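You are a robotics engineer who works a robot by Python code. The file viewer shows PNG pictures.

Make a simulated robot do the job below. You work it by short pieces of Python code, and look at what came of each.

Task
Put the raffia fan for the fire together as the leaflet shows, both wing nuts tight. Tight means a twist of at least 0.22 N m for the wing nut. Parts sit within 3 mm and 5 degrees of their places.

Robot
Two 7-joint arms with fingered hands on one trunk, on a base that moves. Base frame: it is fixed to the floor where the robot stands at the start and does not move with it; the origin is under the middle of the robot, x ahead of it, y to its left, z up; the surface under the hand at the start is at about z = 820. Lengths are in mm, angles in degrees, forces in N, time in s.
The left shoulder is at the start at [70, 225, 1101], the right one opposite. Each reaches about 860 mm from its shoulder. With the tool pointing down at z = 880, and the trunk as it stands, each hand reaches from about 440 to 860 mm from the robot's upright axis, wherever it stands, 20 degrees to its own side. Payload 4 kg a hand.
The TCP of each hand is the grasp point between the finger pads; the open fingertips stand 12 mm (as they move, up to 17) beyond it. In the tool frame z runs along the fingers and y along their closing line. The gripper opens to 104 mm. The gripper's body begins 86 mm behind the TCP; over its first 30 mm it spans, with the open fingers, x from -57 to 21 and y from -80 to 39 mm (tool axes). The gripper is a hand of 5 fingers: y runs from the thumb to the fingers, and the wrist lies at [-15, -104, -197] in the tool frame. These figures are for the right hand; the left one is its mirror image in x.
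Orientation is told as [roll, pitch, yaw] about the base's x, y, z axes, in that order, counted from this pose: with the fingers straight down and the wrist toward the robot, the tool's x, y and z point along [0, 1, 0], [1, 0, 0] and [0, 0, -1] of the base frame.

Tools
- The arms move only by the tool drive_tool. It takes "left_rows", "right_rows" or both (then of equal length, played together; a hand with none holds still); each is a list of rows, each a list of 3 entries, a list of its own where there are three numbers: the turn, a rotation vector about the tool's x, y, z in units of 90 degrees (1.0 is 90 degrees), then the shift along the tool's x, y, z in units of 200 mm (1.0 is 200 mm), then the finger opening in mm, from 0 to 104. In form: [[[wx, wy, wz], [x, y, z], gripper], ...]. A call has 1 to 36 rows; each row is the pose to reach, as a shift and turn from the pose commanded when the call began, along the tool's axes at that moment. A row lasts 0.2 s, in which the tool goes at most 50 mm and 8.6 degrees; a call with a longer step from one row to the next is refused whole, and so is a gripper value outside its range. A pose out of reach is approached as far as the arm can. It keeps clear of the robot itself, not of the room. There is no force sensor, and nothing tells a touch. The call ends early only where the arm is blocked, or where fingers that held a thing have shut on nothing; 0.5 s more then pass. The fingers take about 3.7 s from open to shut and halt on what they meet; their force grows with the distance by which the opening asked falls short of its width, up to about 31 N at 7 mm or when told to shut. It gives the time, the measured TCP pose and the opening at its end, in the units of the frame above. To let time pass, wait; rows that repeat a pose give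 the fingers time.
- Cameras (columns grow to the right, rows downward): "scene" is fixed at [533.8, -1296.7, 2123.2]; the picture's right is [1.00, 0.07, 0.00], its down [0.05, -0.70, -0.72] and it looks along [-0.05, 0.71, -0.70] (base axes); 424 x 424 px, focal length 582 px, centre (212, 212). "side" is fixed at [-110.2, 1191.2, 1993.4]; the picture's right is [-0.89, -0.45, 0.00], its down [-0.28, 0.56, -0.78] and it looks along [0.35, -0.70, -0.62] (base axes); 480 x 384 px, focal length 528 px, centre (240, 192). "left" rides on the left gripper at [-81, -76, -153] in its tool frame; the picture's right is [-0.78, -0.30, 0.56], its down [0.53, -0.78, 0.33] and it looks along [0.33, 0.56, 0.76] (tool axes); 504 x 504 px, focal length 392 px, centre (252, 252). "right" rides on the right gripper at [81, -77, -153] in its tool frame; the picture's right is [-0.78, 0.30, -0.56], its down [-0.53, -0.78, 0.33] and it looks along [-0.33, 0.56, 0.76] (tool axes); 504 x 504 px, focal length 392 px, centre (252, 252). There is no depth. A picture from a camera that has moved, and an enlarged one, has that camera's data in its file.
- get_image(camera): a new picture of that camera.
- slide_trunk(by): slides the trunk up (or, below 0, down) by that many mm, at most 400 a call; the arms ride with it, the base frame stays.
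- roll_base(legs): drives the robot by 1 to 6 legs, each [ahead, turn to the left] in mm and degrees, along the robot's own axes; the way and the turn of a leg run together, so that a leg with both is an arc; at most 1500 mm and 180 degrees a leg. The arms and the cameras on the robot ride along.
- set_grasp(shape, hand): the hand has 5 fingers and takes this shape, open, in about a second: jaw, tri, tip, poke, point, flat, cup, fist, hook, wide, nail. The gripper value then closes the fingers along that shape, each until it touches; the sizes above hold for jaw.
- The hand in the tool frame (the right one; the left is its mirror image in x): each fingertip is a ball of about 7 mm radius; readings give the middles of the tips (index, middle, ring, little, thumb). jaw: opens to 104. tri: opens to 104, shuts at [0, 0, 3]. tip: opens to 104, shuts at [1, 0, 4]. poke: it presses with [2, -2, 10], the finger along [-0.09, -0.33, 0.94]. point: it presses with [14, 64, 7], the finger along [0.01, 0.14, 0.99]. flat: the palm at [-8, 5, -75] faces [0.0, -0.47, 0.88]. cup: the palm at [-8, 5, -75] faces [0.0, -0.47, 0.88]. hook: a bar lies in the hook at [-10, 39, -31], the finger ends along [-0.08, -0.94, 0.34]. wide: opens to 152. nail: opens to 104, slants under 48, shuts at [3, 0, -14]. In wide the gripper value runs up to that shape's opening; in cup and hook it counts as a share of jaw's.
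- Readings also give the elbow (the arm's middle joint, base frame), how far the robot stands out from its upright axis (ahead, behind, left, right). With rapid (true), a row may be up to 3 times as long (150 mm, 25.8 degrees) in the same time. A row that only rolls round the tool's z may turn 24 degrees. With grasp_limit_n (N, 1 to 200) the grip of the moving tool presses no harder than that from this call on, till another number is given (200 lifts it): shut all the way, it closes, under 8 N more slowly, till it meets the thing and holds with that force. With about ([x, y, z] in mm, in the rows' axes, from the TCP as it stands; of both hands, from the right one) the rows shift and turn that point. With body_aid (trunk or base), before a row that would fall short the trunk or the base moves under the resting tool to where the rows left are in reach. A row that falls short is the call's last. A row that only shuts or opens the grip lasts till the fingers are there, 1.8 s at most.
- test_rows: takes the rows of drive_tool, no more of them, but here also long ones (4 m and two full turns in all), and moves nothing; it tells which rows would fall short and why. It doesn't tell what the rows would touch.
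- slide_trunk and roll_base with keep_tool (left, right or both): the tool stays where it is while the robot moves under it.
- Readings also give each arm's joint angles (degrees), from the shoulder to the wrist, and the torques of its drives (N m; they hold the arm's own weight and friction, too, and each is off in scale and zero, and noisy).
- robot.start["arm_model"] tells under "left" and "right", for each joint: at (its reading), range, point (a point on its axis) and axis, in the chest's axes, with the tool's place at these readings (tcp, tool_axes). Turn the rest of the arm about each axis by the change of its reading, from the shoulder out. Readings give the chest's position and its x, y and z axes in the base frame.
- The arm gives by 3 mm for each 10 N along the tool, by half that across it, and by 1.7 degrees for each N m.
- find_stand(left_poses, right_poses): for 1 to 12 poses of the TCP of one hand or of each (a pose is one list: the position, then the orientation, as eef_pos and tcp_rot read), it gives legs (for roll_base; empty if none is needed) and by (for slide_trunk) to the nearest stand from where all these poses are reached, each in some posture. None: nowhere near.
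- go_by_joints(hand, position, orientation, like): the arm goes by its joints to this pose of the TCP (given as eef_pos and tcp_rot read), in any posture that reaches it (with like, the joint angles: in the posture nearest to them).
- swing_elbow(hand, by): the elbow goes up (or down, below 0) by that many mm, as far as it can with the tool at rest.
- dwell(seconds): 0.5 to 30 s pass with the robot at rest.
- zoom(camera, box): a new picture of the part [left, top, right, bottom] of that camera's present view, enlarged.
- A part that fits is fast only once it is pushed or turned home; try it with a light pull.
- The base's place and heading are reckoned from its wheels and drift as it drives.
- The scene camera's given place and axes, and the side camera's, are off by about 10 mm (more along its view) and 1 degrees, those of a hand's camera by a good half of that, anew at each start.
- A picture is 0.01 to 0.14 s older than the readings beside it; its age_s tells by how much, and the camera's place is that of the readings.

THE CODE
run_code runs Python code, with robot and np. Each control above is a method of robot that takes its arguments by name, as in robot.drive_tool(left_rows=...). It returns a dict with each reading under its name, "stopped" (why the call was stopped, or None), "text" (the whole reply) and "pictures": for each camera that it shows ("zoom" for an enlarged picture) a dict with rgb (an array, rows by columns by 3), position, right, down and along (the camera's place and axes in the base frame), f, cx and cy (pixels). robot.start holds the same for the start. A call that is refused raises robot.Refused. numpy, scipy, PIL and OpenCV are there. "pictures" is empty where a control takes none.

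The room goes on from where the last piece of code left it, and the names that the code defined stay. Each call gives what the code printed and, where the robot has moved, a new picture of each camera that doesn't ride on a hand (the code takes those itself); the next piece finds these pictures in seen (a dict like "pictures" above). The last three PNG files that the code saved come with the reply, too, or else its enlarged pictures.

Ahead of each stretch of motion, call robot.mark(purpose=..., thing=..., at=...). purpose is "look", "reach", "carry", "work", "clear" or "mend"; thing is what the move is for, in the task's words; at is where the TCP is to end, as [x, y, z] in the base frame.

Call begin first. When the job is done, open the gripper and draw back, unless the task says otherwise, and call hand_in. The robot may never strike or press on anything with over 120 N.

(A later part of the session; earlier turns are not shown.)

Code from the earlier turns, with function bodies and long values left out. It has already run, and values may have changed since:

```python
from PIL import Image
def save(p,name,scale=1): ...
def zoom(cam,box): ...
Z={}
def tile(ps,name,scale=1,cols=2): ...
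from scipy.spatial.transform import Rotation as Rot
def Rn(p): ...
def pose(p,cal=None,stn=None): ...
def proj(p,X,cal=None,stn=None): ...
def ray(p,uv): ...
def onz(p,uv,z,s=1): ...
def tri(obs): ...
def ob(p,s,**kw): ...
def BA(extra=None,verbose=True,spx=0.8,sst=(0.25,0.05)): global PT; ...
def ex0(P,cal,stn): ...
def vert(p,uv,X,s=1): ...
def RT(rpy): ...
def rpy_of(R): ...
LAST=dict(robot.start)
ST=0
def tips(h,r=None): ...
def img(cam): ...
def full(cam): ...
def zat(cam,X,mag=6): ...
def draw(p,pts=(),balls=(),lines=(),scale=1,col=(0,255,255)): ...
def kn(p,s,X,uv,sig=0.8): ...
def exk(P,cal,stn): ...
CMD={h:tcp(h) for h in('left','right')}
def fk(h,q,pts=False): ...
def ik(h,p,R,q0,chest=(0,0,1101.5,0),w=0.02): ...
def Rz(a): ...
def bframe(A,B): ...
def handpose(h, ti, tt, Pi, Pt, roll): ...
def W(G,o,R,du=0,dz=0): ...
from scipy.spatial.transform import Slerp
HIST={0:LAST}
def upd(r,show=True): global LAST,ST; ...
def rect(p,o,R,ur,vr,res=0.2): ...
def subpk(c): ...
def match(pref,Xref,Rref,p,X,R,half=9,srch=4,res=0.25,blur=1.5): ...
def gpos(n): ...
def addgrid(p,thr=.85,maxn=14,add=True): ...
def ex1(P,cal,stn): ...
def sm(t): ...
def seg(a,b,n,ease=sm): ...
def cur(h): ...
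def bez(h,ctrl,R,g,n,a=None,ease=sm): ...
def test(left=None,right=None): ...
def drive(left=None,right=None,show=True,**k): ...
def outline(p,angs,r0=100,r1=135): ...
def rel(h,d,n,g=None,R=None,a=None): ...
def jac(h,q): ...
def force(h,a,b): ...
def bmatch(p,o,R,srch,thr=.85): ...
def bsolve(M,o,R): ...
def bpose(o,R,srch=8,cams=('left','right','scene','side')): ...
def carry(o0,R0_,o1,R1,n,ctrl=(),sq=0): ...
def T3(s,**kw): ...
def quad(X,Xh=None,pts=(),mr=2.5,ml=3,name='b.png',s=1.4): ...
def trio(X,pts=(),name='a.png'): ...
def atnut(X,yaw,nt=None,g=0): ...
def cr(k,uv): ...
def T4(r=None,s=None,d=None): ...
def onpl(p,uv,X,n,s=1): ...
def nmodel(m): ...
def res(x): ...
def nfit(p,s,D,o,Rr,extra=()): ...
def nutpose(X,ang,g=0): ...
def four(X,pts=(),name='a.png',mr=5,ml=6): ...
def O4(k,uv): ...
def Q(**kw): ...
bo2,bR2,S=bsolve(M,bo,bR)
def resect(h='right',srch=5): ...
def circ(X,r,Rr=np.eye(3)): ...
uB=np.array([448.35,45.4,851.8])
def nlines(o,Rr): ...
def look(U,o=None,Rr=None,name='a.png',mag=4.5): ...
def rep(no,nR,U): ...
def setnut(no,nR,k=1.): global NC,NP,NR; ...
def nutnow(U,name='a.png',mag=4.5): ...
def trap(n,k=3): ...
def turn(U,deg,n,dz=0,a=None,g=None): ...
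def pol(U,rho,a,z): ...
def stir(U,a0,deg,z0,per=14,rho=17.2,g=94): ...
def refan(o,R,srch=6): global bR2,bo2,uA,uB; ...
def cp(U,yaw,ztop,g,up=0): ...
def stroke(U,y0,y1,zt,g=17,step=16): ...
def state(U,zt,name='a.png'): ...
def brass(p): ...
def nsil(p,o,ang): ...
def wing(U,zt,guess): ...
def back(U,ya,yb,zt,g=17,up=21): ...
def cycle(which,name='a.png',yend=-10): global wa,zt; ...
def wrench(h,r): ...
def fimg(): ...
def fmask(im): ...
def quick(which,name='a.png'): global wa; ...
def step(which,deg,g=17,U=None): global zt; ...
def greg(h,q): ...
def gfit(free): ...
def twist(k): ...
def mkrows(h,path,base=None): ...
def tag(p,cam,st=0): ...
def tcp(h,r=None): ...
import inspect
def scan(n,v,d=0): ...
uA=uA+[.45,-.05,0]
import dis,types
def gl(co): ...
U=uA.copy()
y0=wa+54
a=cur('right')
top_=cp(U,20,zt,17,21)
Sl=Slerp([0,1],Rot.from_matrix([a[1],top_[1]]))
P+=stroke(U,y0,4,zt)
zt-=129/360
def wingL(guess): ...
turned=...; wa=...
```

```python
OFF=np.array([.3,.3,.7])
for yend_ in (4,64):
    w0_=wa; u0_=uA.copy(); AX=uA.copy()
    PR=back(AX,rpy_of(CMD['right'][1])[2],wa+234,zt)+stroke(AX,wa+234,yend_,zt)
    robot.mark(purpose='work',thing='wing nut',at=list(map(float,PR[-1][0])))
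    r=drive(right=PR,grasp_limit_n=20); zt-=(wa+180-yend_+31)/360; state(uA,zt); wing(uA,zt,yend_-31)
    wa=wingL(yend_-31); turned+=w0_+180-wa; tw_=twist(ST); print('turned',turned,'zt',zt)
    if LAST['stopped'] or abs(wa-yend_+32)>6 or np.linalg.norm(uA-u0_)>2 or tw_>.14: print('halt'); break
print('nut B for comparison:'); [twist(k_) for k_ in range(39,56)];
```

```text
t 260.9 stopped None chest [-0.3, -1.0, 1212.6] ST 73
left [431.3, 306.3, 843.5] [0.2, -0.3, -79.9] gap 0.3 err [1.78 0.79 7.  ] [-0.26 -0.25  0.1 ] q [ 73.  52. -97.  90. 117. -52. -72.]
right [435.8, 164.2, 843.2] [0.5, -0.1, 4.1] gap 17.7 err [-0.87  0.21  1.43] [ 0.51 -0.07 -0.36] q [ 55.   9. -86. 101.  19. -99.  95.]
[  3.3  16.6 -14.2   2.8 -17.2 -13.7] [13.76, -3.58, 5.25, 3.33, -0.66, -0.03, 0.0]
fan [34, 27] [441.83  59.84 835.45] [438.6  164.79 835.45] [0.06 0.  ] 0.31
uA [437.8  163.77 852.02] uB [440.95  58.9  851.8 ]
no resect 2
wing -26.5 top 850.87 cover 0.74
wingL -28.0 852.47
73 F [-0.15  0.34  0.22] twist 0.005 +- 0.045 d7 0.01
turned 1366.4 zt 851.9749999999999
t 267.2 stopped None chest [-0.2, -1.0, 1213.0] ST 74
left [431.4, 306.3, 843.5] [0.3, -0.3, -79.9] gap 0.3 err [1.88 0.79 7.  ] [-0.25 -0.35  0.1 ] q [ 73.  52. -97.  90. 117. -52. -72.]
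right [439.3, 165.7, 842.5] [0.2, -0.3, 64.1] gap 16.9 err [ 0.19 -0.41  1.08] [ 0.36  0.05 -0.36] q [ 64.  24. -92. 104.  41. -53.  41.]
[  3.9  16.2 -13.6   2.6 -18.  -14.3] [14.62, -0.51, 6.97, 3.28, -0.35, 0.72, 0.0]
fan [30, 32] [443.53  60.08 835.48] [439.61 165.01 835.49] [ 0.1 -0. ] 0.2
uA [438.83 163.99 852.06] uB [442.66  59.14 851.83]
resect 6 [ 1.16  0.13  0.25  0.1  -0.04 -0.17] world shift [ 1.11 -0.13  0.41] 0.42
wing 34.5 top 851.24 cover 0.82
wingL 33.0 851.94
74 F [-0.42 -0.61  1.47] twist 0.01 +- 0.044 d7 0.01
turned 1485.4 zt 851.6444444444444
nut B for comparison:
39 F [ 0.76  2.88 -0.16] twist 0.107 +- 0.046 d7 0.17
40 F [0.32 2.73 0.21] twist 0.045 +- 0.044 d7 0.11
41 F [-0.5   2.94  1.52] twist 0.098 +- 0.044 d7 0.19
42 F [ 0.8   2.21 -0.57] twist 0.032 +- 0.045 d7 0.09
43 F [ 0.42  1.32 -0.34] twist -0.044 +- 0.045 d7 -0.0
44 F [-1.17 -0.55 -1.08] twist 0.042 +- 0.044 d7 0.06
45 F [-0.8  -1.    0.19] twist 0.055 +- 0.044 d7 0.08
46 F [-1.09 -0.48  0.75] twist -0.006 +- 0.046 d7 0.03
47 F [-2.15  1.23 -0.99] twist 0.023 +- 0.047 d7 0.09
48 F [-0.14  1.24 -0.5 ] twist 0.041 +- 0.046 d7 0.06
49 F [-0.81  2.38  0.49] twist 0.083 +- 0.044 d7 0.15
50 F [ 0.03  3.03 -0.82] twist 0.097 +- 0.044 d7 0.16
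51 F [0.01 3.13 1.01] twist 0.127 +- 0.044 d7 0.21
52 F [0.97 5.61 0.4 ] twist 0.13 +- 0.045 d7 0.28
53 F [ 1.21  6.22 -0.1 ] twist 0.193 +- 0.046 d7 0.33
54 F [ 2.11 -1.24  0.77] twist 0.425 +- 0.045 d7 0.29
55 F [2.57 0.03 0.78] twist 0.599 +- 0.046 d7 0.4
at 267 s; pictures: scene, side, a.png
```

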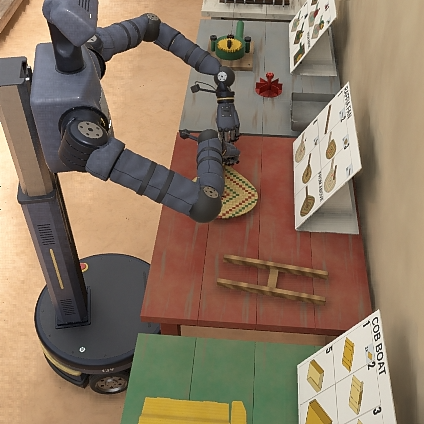

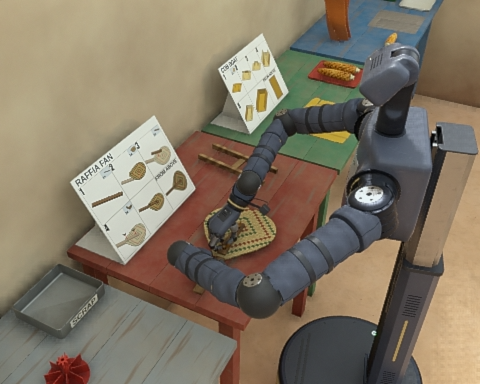

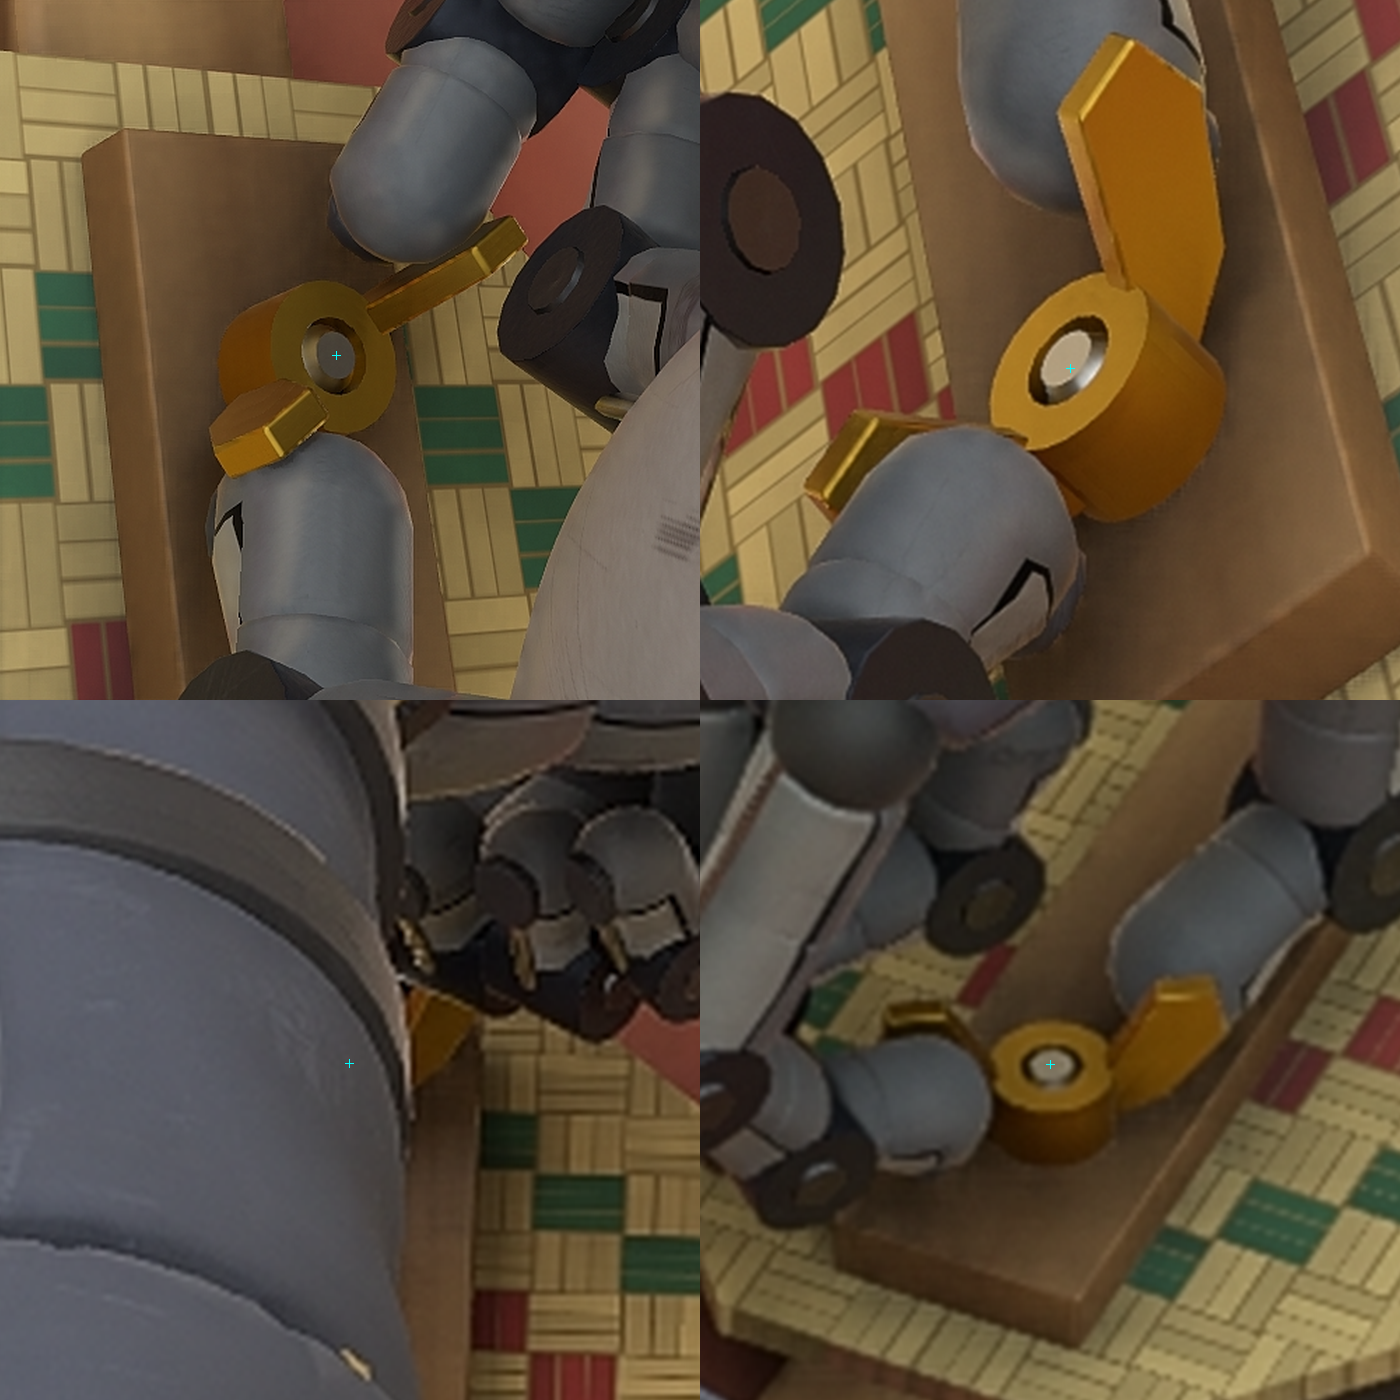

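```python
AX=(AX+uA)/2; w0_=wa
step('A',60); wa=wingL(-27); turned+=w0_-wa; twist(ST); print('turned',turned)
```

```text
t 269.5 stopped None chest [0.0, 2.1, 1211.7] ST 75
left [431.5, 306.3, 843.5] [0.3, -0.3, -79.9] gap 0.3 err [1.98 0.79 7.  ] [-0.25 -0.35  0.1 ] q [ 73.  52. -97.  90. 117. -52. -72.]
right [438.5, 164.5, 842.0] [0.0, -0.2, 4.4] gap 18.0 err [1.08 0.38 0.4 ] [ 0.01 -0.2  -0.06] q [  53.    8.  -84.  101.   16. -100.   93.]
[  3.   16.6 -12.8   1.2 -17.3 -15.2] [14.62, -3.01, 6.01, 3.54, -1.1, -0.25, 0.17]
fan [38, 23] [444.07  59.87 835.51] [440.07 164.79 835.51] [0.12 0.01] 0.3
uA [439.29 163.77 852.08] uB [443.2   58.92 851.86]
resect 4 [ 0.36 -0.33 -0.45 -0.    0.06 -0.03] world shift [0.11 0.05 0.65] 0.23
wing -21.500000000000014 top 851.48 cover 0.8
hand 4.0 lead 25.5 wing vs fan -23.7 Jz [ 0.   -0.8  -0.6   0.8   0.11  0.6  -0.8 ]
wingL -22.0 851.78
75 F [ 0.95 -0.54  2.08] twist 0.193 +- 0.045 d7 0.18
turned 1540.4
at 269 s; pictures: scene, side, a.png
```

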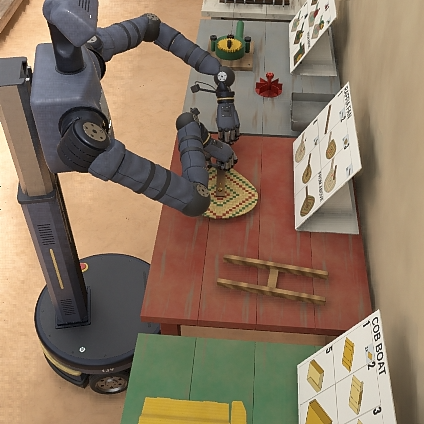

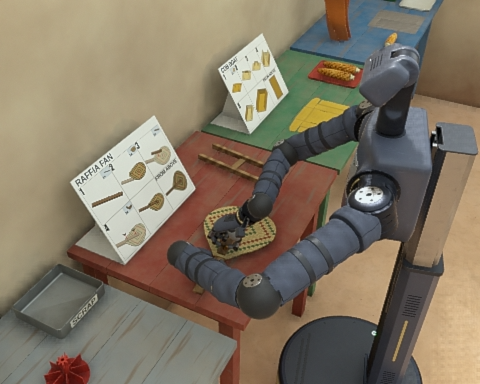

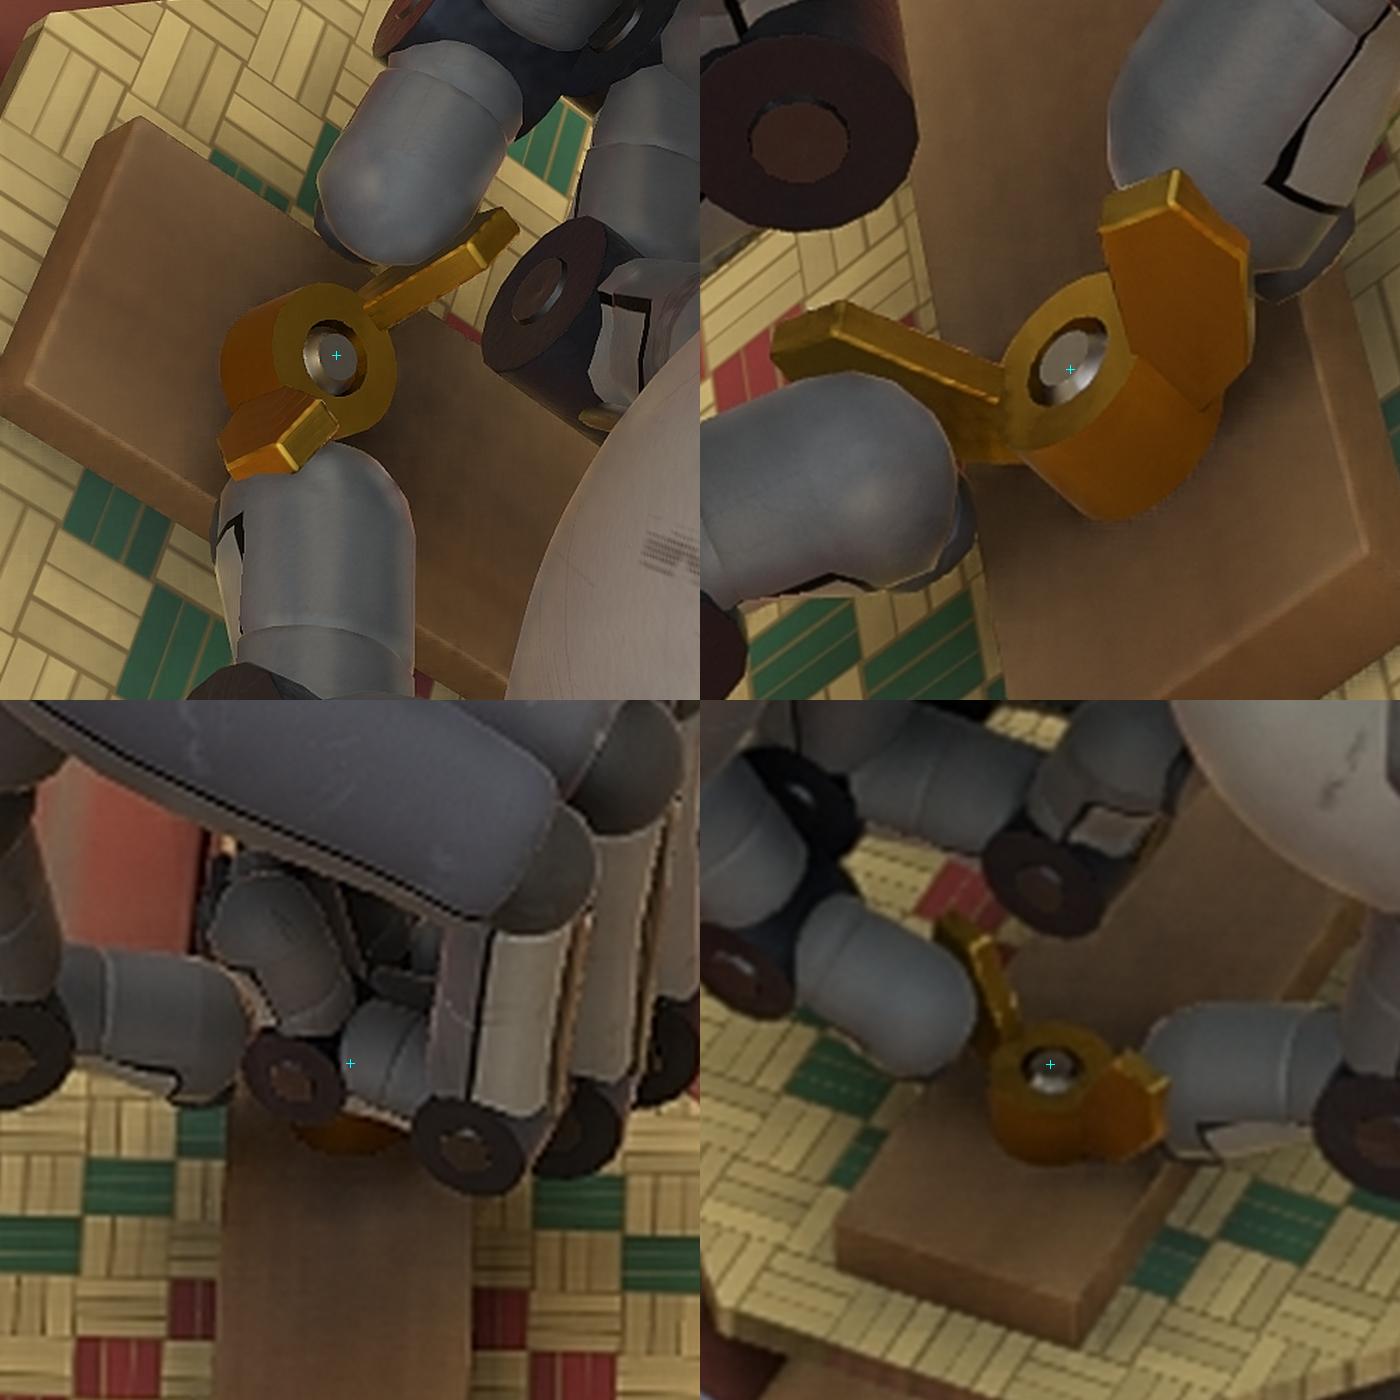

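```python
w0_=wa; zt=851.7; AX=np.array([438.9,163.9,852.]); OFF=np.array([.9,.6,.7])
PR=[cp(AX,9,zt,17)]+back(AX,9,wa+232,zt)+stroke(AX,wa+232,141,zt,step=8); print(len(PR)); test(right=PR)
robot.mark(purpose='work',thing='wing nut',at=list(map(float,PR[-1][0])))
r=drive(right=PR); zt=851.5; quick('A'); wl_=wingL(wa); turned+=w0_+180-wa; twist(ST); print('turned',turned)
```

```text
28
every row is in reach
t 275.6 stopped None chest [-0.3, 1.7, 1212.0] ST 76
left [431.2, 306.4, 843.5] [0.3, -0.3, -79.9] gap 0.3 err [1.68 0.89 7.  ] [-0.25 -0.35  0.1 ] q [ 73.  52. -97.  90. 117. -52. -72.]
right [437.3, 169.3, 842.5] [-0.5, -0.2, 142.0] gap 17.9 err [-0.86 -0.14  1.17] [ 0.52 -0.16  0.54] q [ 70.  12. -89.  71. 109. -68. -78.]
[  4.2  16.5 -13.9   0.1 -17.1 -14.6] [16.12, -1.14, 5.91, 1.15, 0.38, 0.75, 0.2]
fan [42, 40] [442.64  60.86 835.49] [439.42 165.81 835.47] [0.09 0.01] 0.22
uA [438.63 164.79 852.04] uB [441.75  59.92 851.84]
resect 12 [ 0.97  1.64  0.75 -0.08  0.02  0.05] world shift [ 1.61  1.13 -0.56] 0.36
wing 117.0 top 851.5 cover 0.82
hand 141.0 lead 24.0 wing vs fan 115.2 Jz [ 0.   -0.94 -0.34  0.94 -0.17 -0.59 -0.8 ]
wingL 89.0 850.5
76 F [ 1.2   0.87 -2.41] twist 0.35 +- 0.045 d7 0.21
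turned 1581.4
at 276 s; pictures: scene, side, a.png
```

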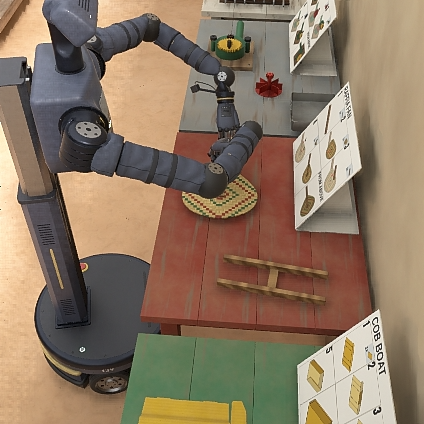

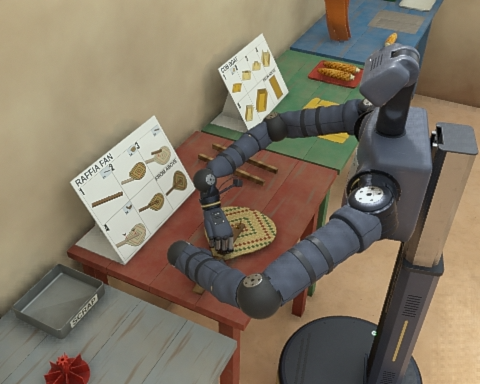

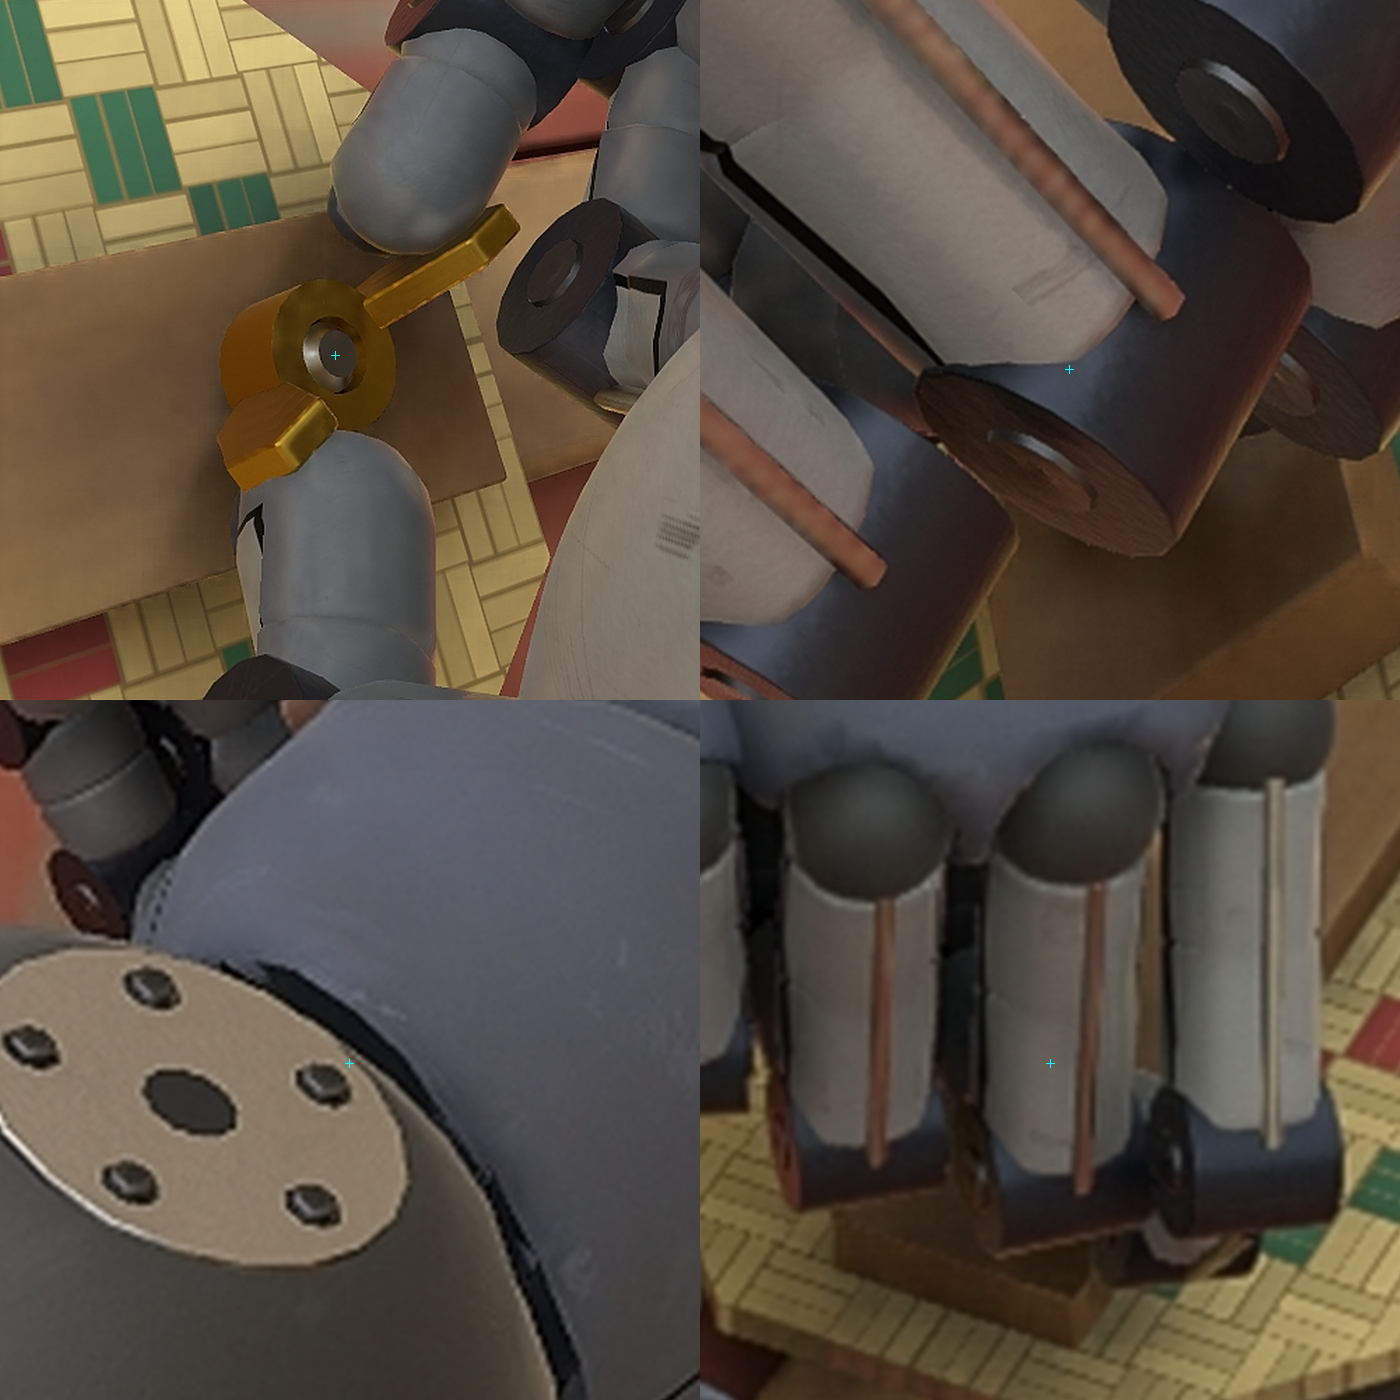

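```python
w0_=wa; step('A',25); turned+=w0_-wa; twist(ST); print('turned',turned)
```

```text
t 277.1 stopped None chest [0.4, 2.1, 1211.7] ST 77
left [430.9, 306.8, 842.1] [0.1, -0.1, -79.9] gap 0.3 err [1.39 1.29 5.6 ] [-0.08 -0.12  0.1 ] q [ 73.  52. -97.  90. 117. -52. -72.]
right [440.4, 167.1, 841.8] [0.1, 0.0, 116.3] gap 17.7 err [ 1.24 -1.49  0.2 ] [-0.04  0.09 -0.16] q [ 70.  19. -93.  84.  99. -50. -47.]
[  2.9  15.6 -14.1   9.8 -13.4 -16.8] [16.64, -0.15, 6.32, 2.13, 0.29, 0.61, -0.02]
Traceback (most recent call last):
  File "code56", line 11, in state
    refan(bo2,bR2); U=uB if np.linalg.norm(U-uB)<50 else uA
    ~~~~~^^^^^^^^^
  File "code54", line 8, in refan
    M=[(p,bmatch(p,o,R,s,.86)) for p in ps]; M=[m for m in M if len(m[1])>3]; o,R,S=bsolve(M,o,R)
                                                                                    ~~~~~~^^^^^^^
  File "code20", line 19, in bsolve
    S=least_squares(res,np.zeros(6+6*len(M)),loss='soft_l1',f_scale=2)
  File "code20", line 18, in res
    return np.concatenate(r)
           ~~~~~~~~~~~~~~^^^
ValueError: need at least one array to concatenate
at 277 s; pictures: scene, side, 837_zoom.png, 839_zoom.png
```

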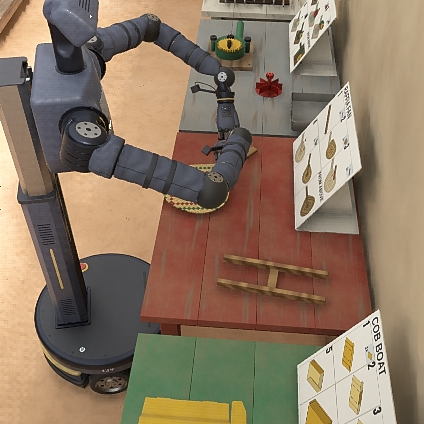

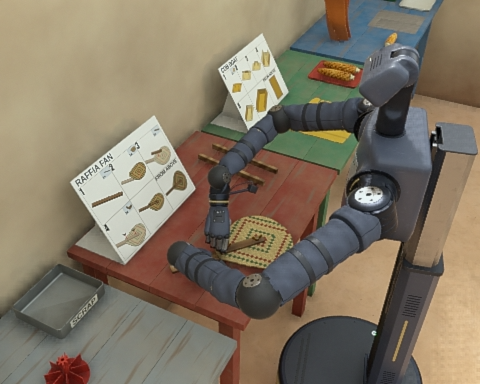

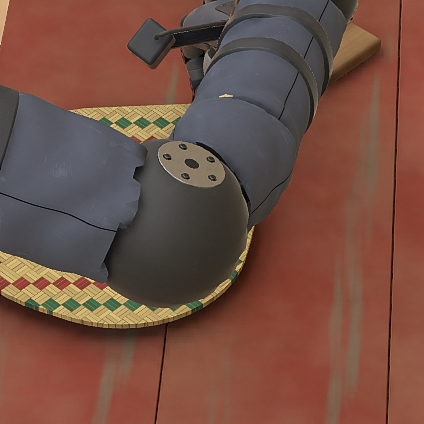

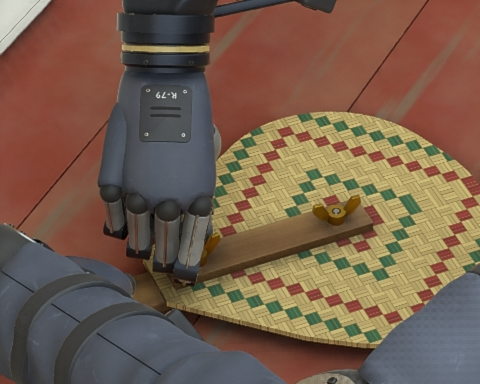

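```python
X_=np.array([420,140,840.])
Z['s1']=zat('side',X_,3); Z['s2']=zat('scene',X_,3)
Image.fromarray(draw(Z['s1'],scale=2.8)).save('a.png')
Image.fromarray(np.hstack([draw(full('right'),scale=1.9),draw(full('left'),scale=1.9)])).save('b.png')
Image.fromarray(draw(Z['s2'],scale=2.5)).save('c.png')
twist(ST); print(LAST['left_fingertips'],LAST['right_fingertips']); print(force('left',HIST[75],HIST[77]),force('left',HIST[76],HIST[77]))
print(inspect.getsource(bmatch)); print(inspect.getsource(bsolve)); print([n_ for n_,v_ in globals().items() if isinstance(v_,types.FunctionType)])
```

```text
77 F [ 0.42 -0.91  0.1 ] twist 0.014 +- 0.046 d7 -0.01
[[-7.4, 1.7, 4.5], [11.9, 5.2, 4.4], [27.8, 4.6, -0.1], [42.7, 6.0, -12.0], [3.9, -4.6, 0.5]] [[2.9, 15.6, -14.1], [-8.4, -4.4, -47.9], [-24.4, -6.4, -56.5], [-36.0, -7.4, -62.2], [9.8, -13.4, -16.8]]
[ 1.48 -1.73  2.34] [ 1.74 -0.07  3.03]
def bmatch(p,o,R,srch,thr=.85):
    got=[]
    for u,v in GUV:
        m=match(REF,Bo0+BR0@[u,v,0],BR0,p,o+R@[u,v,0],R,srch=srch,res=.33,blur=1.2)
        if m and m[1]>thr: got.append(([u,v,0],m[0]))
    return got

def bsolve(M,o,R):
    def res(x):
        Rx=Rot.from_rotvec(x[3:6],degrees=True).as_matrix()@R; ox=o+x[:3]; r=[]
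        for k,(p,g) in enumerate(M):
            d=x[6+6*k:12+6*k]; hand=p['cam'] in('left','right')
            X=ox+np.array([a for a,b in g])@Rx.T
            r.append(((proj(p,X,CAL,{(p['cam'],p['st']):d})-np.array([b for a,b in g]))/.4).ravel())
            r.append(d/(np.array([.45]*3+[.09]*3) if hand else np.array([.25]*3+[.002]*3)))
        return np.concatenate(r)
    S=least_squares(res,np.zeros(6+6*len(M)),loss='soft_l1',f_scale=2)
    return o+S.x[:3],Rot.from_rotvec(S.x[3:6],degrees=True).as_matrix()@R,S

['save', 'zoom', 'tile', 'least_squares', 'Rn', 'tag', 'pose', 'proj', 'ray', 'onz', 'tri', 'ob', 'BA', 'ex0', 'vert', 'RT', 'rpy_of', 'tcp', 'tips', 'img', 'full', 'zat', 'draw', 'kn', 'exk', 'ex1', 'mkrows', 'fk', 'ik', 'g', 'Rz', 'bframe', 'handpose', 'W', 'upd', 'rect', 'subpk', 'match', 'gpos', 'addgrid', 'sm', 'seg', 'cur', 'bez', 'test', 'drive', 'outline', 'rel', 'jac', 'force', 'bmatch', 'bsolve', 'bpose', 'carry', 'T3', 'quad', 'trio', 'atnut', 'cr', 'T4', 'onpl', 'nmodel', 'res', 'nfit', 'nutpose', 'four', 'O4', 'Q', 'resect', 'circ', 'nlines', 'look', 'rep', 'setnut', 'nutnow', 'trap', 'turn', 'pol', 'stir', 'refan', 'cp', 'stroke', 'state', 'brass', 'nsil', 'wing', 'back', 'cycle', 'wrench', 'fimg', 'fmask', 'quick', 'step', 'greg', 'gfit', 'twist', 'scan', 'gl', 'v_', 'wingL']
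at 277 s; pictures: a.png, b.png, c.png
```

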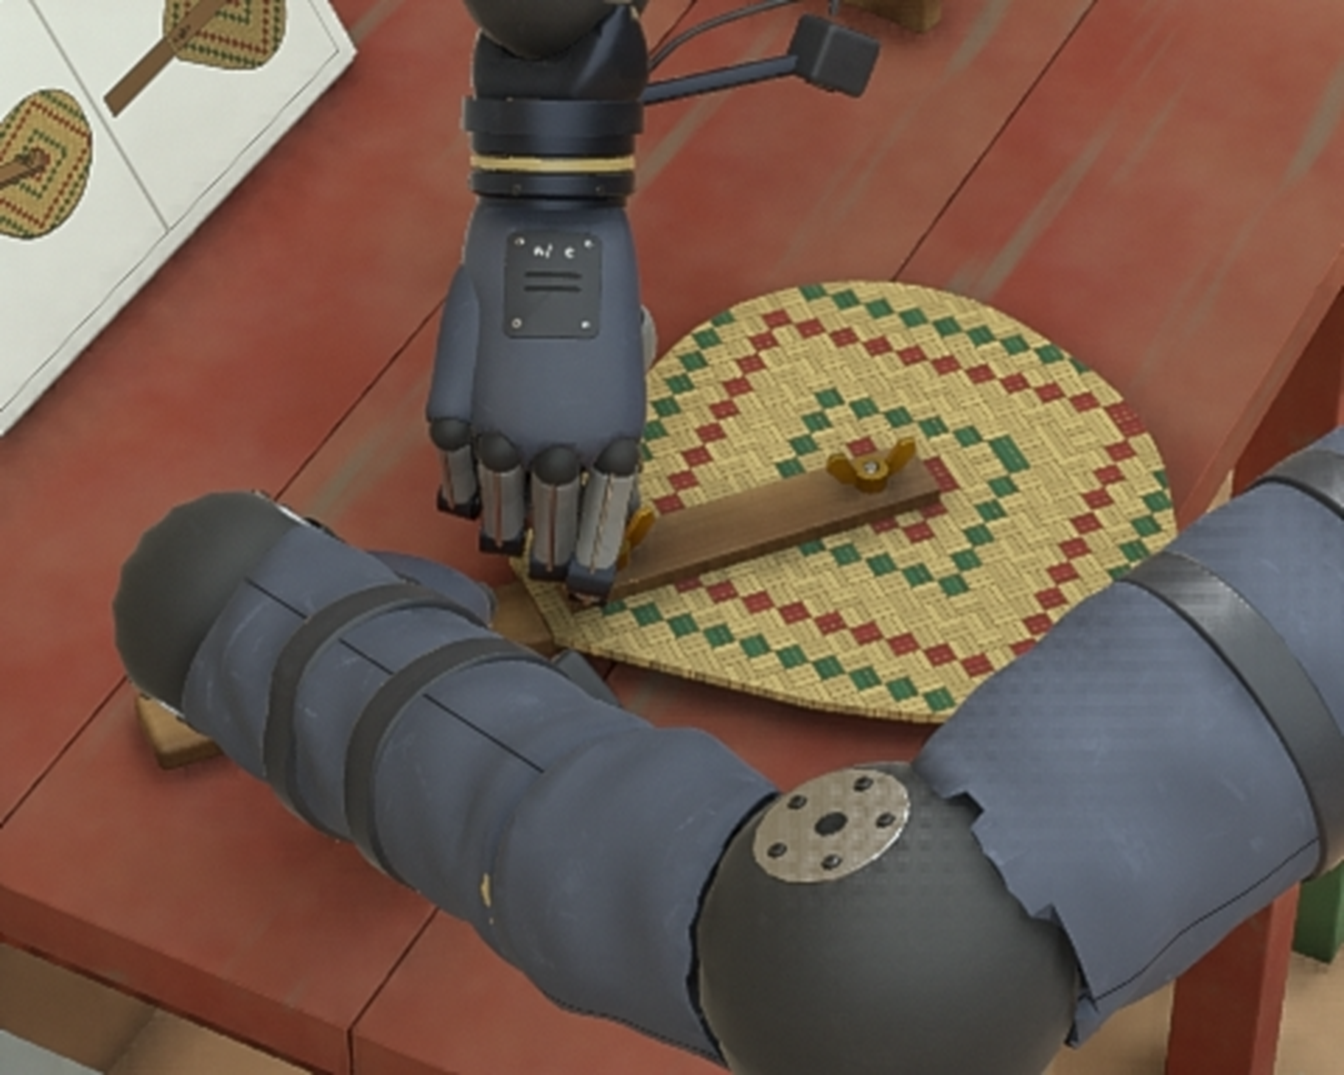

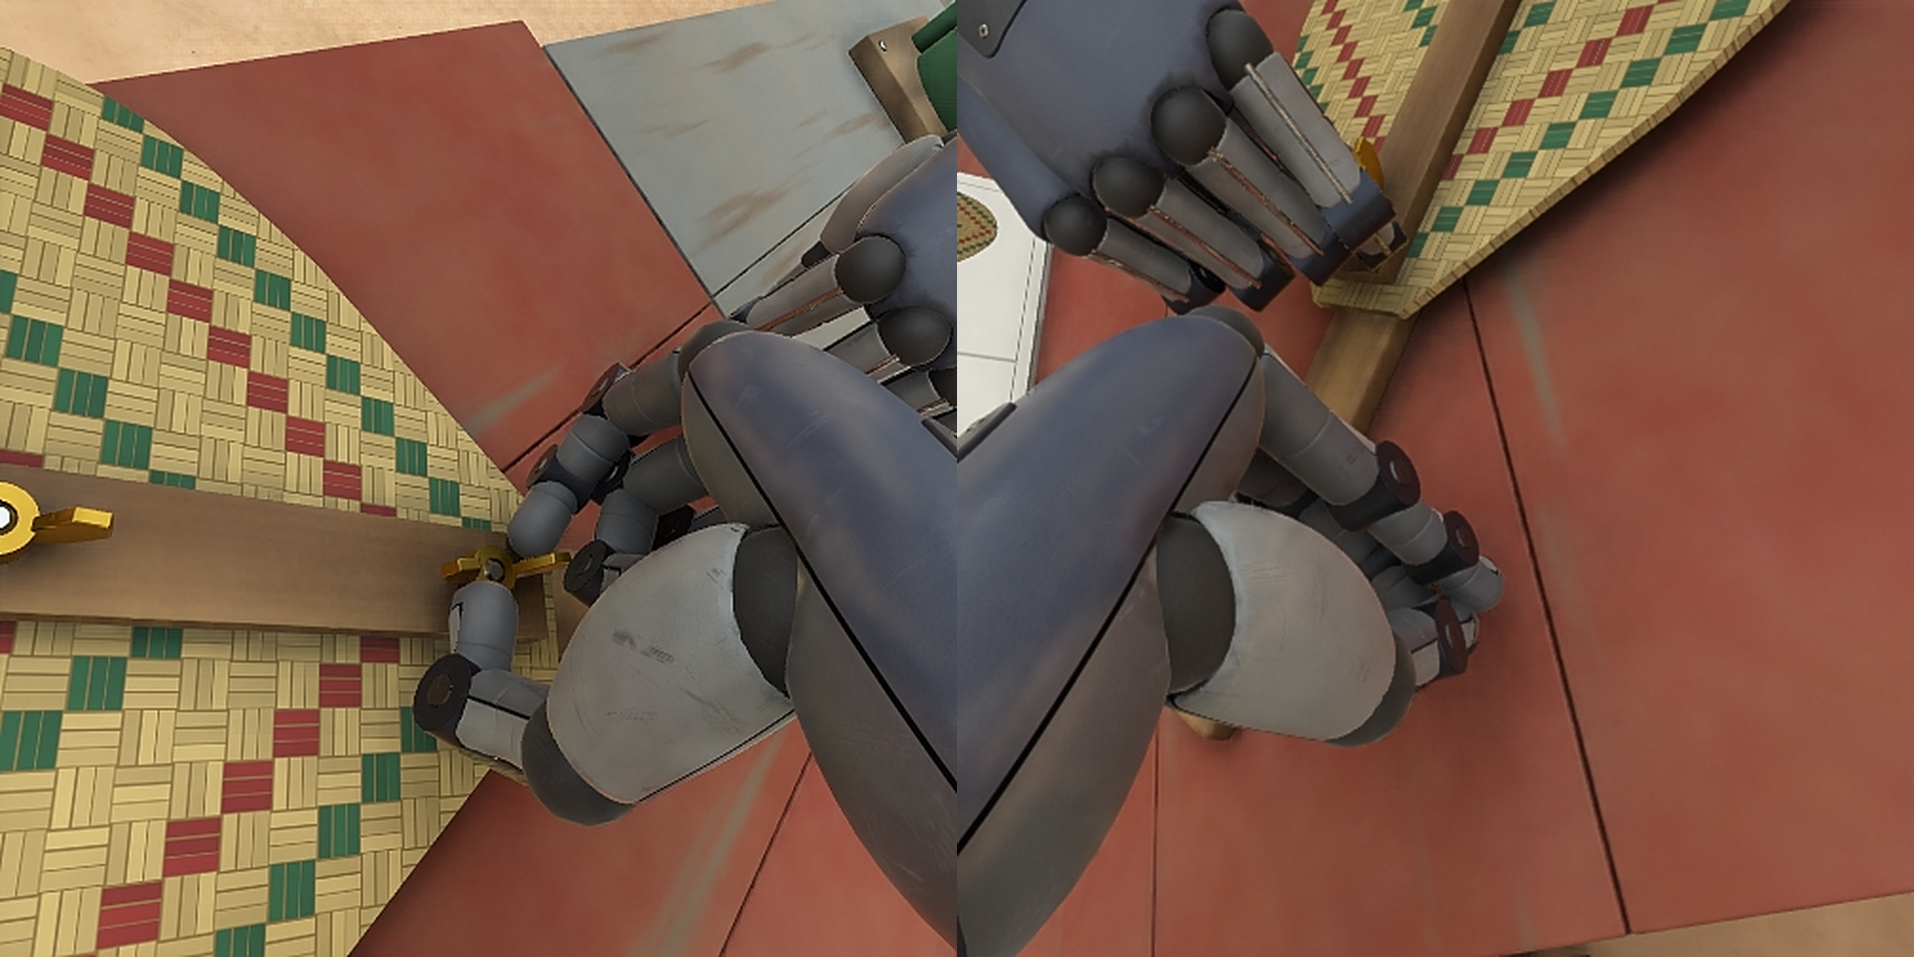

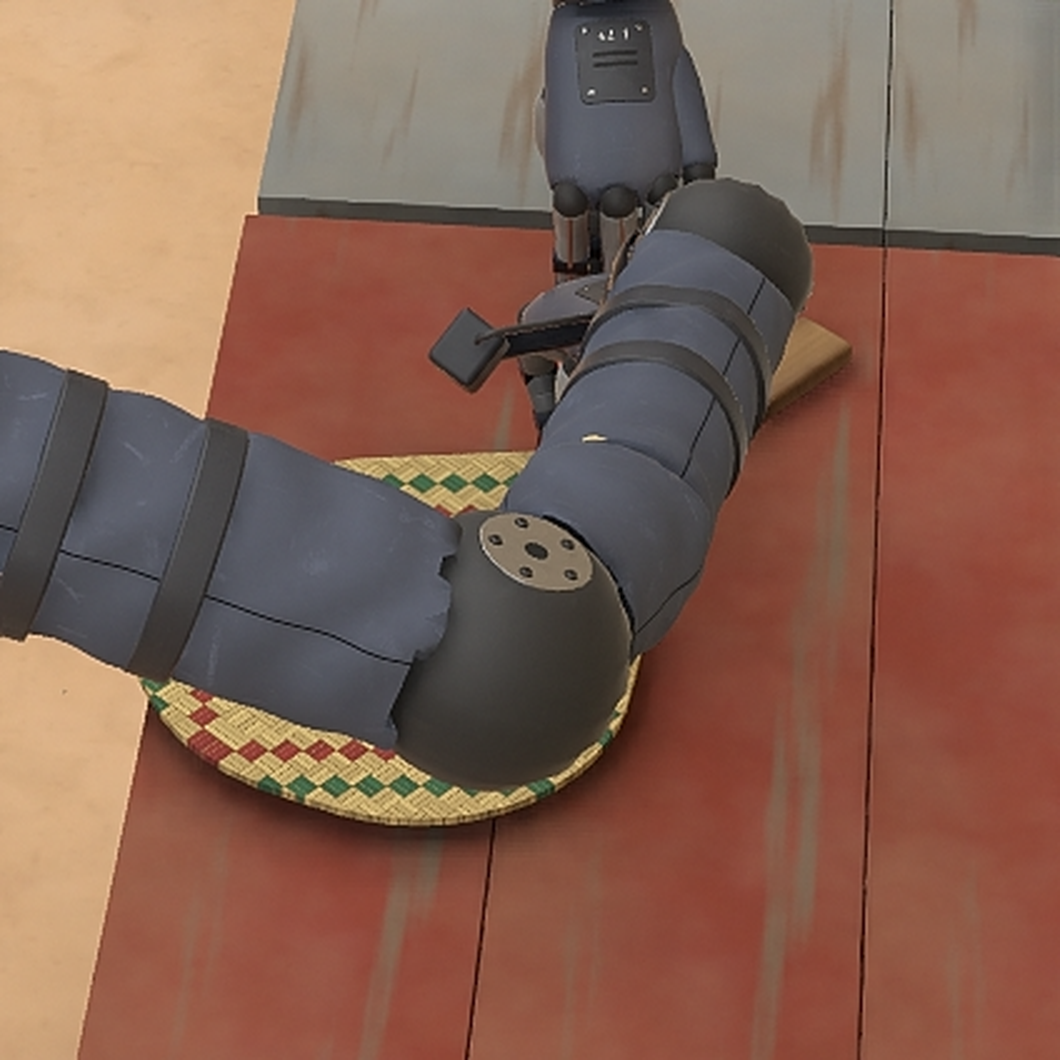

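```python
OLD=dict(bo2=bo2.copy(),bR2=bR2.copy(),uA=uA.copy(),uB=uB.copy())
Bn=onz(Z['s1'],np.array([871,467])/2.8,851.8); print(Bn,np.linalg.norm(Bn-uA))
an=np.degrees(np.arctan2(*(uA-Bn)[[1,0]])-np.arctan2(*(uA-uB)[[1,0]])); print(an)
refan(Bn+Rz(an)@(bo2-uB),Rz(an)@bR2,srch=8)
fa=np.degrees(np.arctan2(bR2[1,1],bR2[0,1])); print('fan angle',fa)
resect(); four(np.array([uA[0],uA[1],zt+2]),[np.array([uA[0],uA[1],zt])],mr=4,ml=4,name='a.png'); wa,_=wing(uA,zt,65); print('wing vs fan',wa-fa)
seenG=set()
for k_,r_ in HIST.items():
    for h_ in('left','right'):
        t_=np.array(r_[h_+'_fingertips']); key=(h_,round(r_[h_+'_finger_gap']/3),t_[1,2]>-20)
        if key not in seenG and key[2]: seenG.add(key); print(k_,h_,r_[h_+'_finger_gap'],r_[h_+'_eef_pos'],t_.ravel())
```

```text
[365.79  83.01 851.8 ] 109.51613058503484
-43.39467107277254
fan [4, 55] [367.08  82.66 835.55] [434.21 163.4  835.42] [0.09 0.02] 0.32
uA [432.94 163.18 851.99] uB [365.8   82.56 851.9 ]
fan angle -39.74233299058647
resect 17 [ 2.27  0.82 -0.2   0.07 -0.03  0.01] world shift [1.96 0.85 1.15] 0.37
wing 59.0 top 851.53 cover 0.58
wing vs fan 98.74233299058648
0 left 103.9 [521.5, 72.3, 1135.3] [ -6.1  57.9   3.   10.6  59.    3.8  27.9  58.9  -0.4  42.9  57.  -19.3   0.8 -59.1   2.5]
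0 right 103.7 [444.4, -308.5, 1116.7] [  6.1  58.3   2.7 -10.6  58.6   4.5 -27.8  58.9  -0.1 -42.8  56.5 -19.    0.2 -58.2   2.6]
3 left 67.8 [653.5, -135.8, 946.7] [ -6.   40.5   3.6  11.2  39.7   4.3  26.7  40.3   0.1  43.3  41.8 -11.5  -0.7 -41.7   3.2]
5 left 60.5 [651.6, -153.6, 842.8] [ -4.6  38.8   4.1  11.3  38.1   4.5  26.9  35.9   0.5  42.   36.5 -11.9   0.7 -33.2   3.6]
6 left 54.4 [648.8, -153.1, 871.9] [ -6.   36.4   4.4  11.2  33.4   3.8  27.2  28.8  -0.9  42.4  31.7 -12.6   0.6 -34.8   2.6]
6 right 91.4 [615.1, -382.6, 876.3] [  6.3  53.9   4.2 -10.6  58.6   4.5 -27.8  58.9  -0.1 -42.8  56.5 -19.    0.7 -56.9   0.4]
9 left 95.0 [437.6, 202.5, 867.8] [ -5.9  54.5   4.5  11.1  54.7   4.3  28.5  55.4   0.3  43.4  53.8 -16.8   0.3 -55.5   2.7]
9 right 102.0 [467.3, -102.2, 876.1] [  6.2  57.6   3.6 -10.6  58.6   4.5 -27.8  58.9  -0.1 -42.8  56.5 -19.    0.2 -60.5   2. ]
10 left 0.3 [426.9, 305.4, 856.6] [ -5.8   4.8   4.2  10.6   6.7   3.9  27.8   4.6  -0.1  42.7   6.  -12.    0.2  -6.3   2.7]
10 right 48.6 [484.4, -251.9, 883.6] [  6.3  31.9   4.1 -11.8  32.6   4.1 -27.2  33.5   0.5 -42.6  33.7 -12.3   0.  -31.4   3.9]
11 right 23.2 [485.1, -251.5, 849.4] [  5.9  20.8   3.8 -11.3  19.9   4.5 -27.6  20.4   0.6 -43.1  17.2 -12.3   0.3 -18.3   2.5]
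14 right 54.3 [443.6, 83.7, 895.4] [  5.7  34.2   4.5 -11.   34.8   4.1 -27.3  34.5  -0.3 -42.4  37.5 -12.6   0.2 -34.9   2.3]
16 right 32.7 [421.5, -261.6, 862.2] [  9.3  23.2   3.4  -9.6  23.3   3.2 -24.7  -7.1 -56.6 -37.3  -7.7 -62.1  -0.5 -21.3   1.7]
17 right 13.8 [420.9, -263.9, 831.5] [  8.4  11.8   2.9  -9.   12.7   2.9 -25.1  -4.3 -66.4 -36.9  -5.2 -69.7   1.2  -7.5   1.5]
18 right 0.0 [423.1, -265.4, 860.8] [  9.2   3.2   4.3  -9.1   3.6   3.2 -25.4  -7.4 -57.9 -35.8  -7.3 -63.2  -0.5  -3.6   1.8]
at 277 s; pictures: a.png
```

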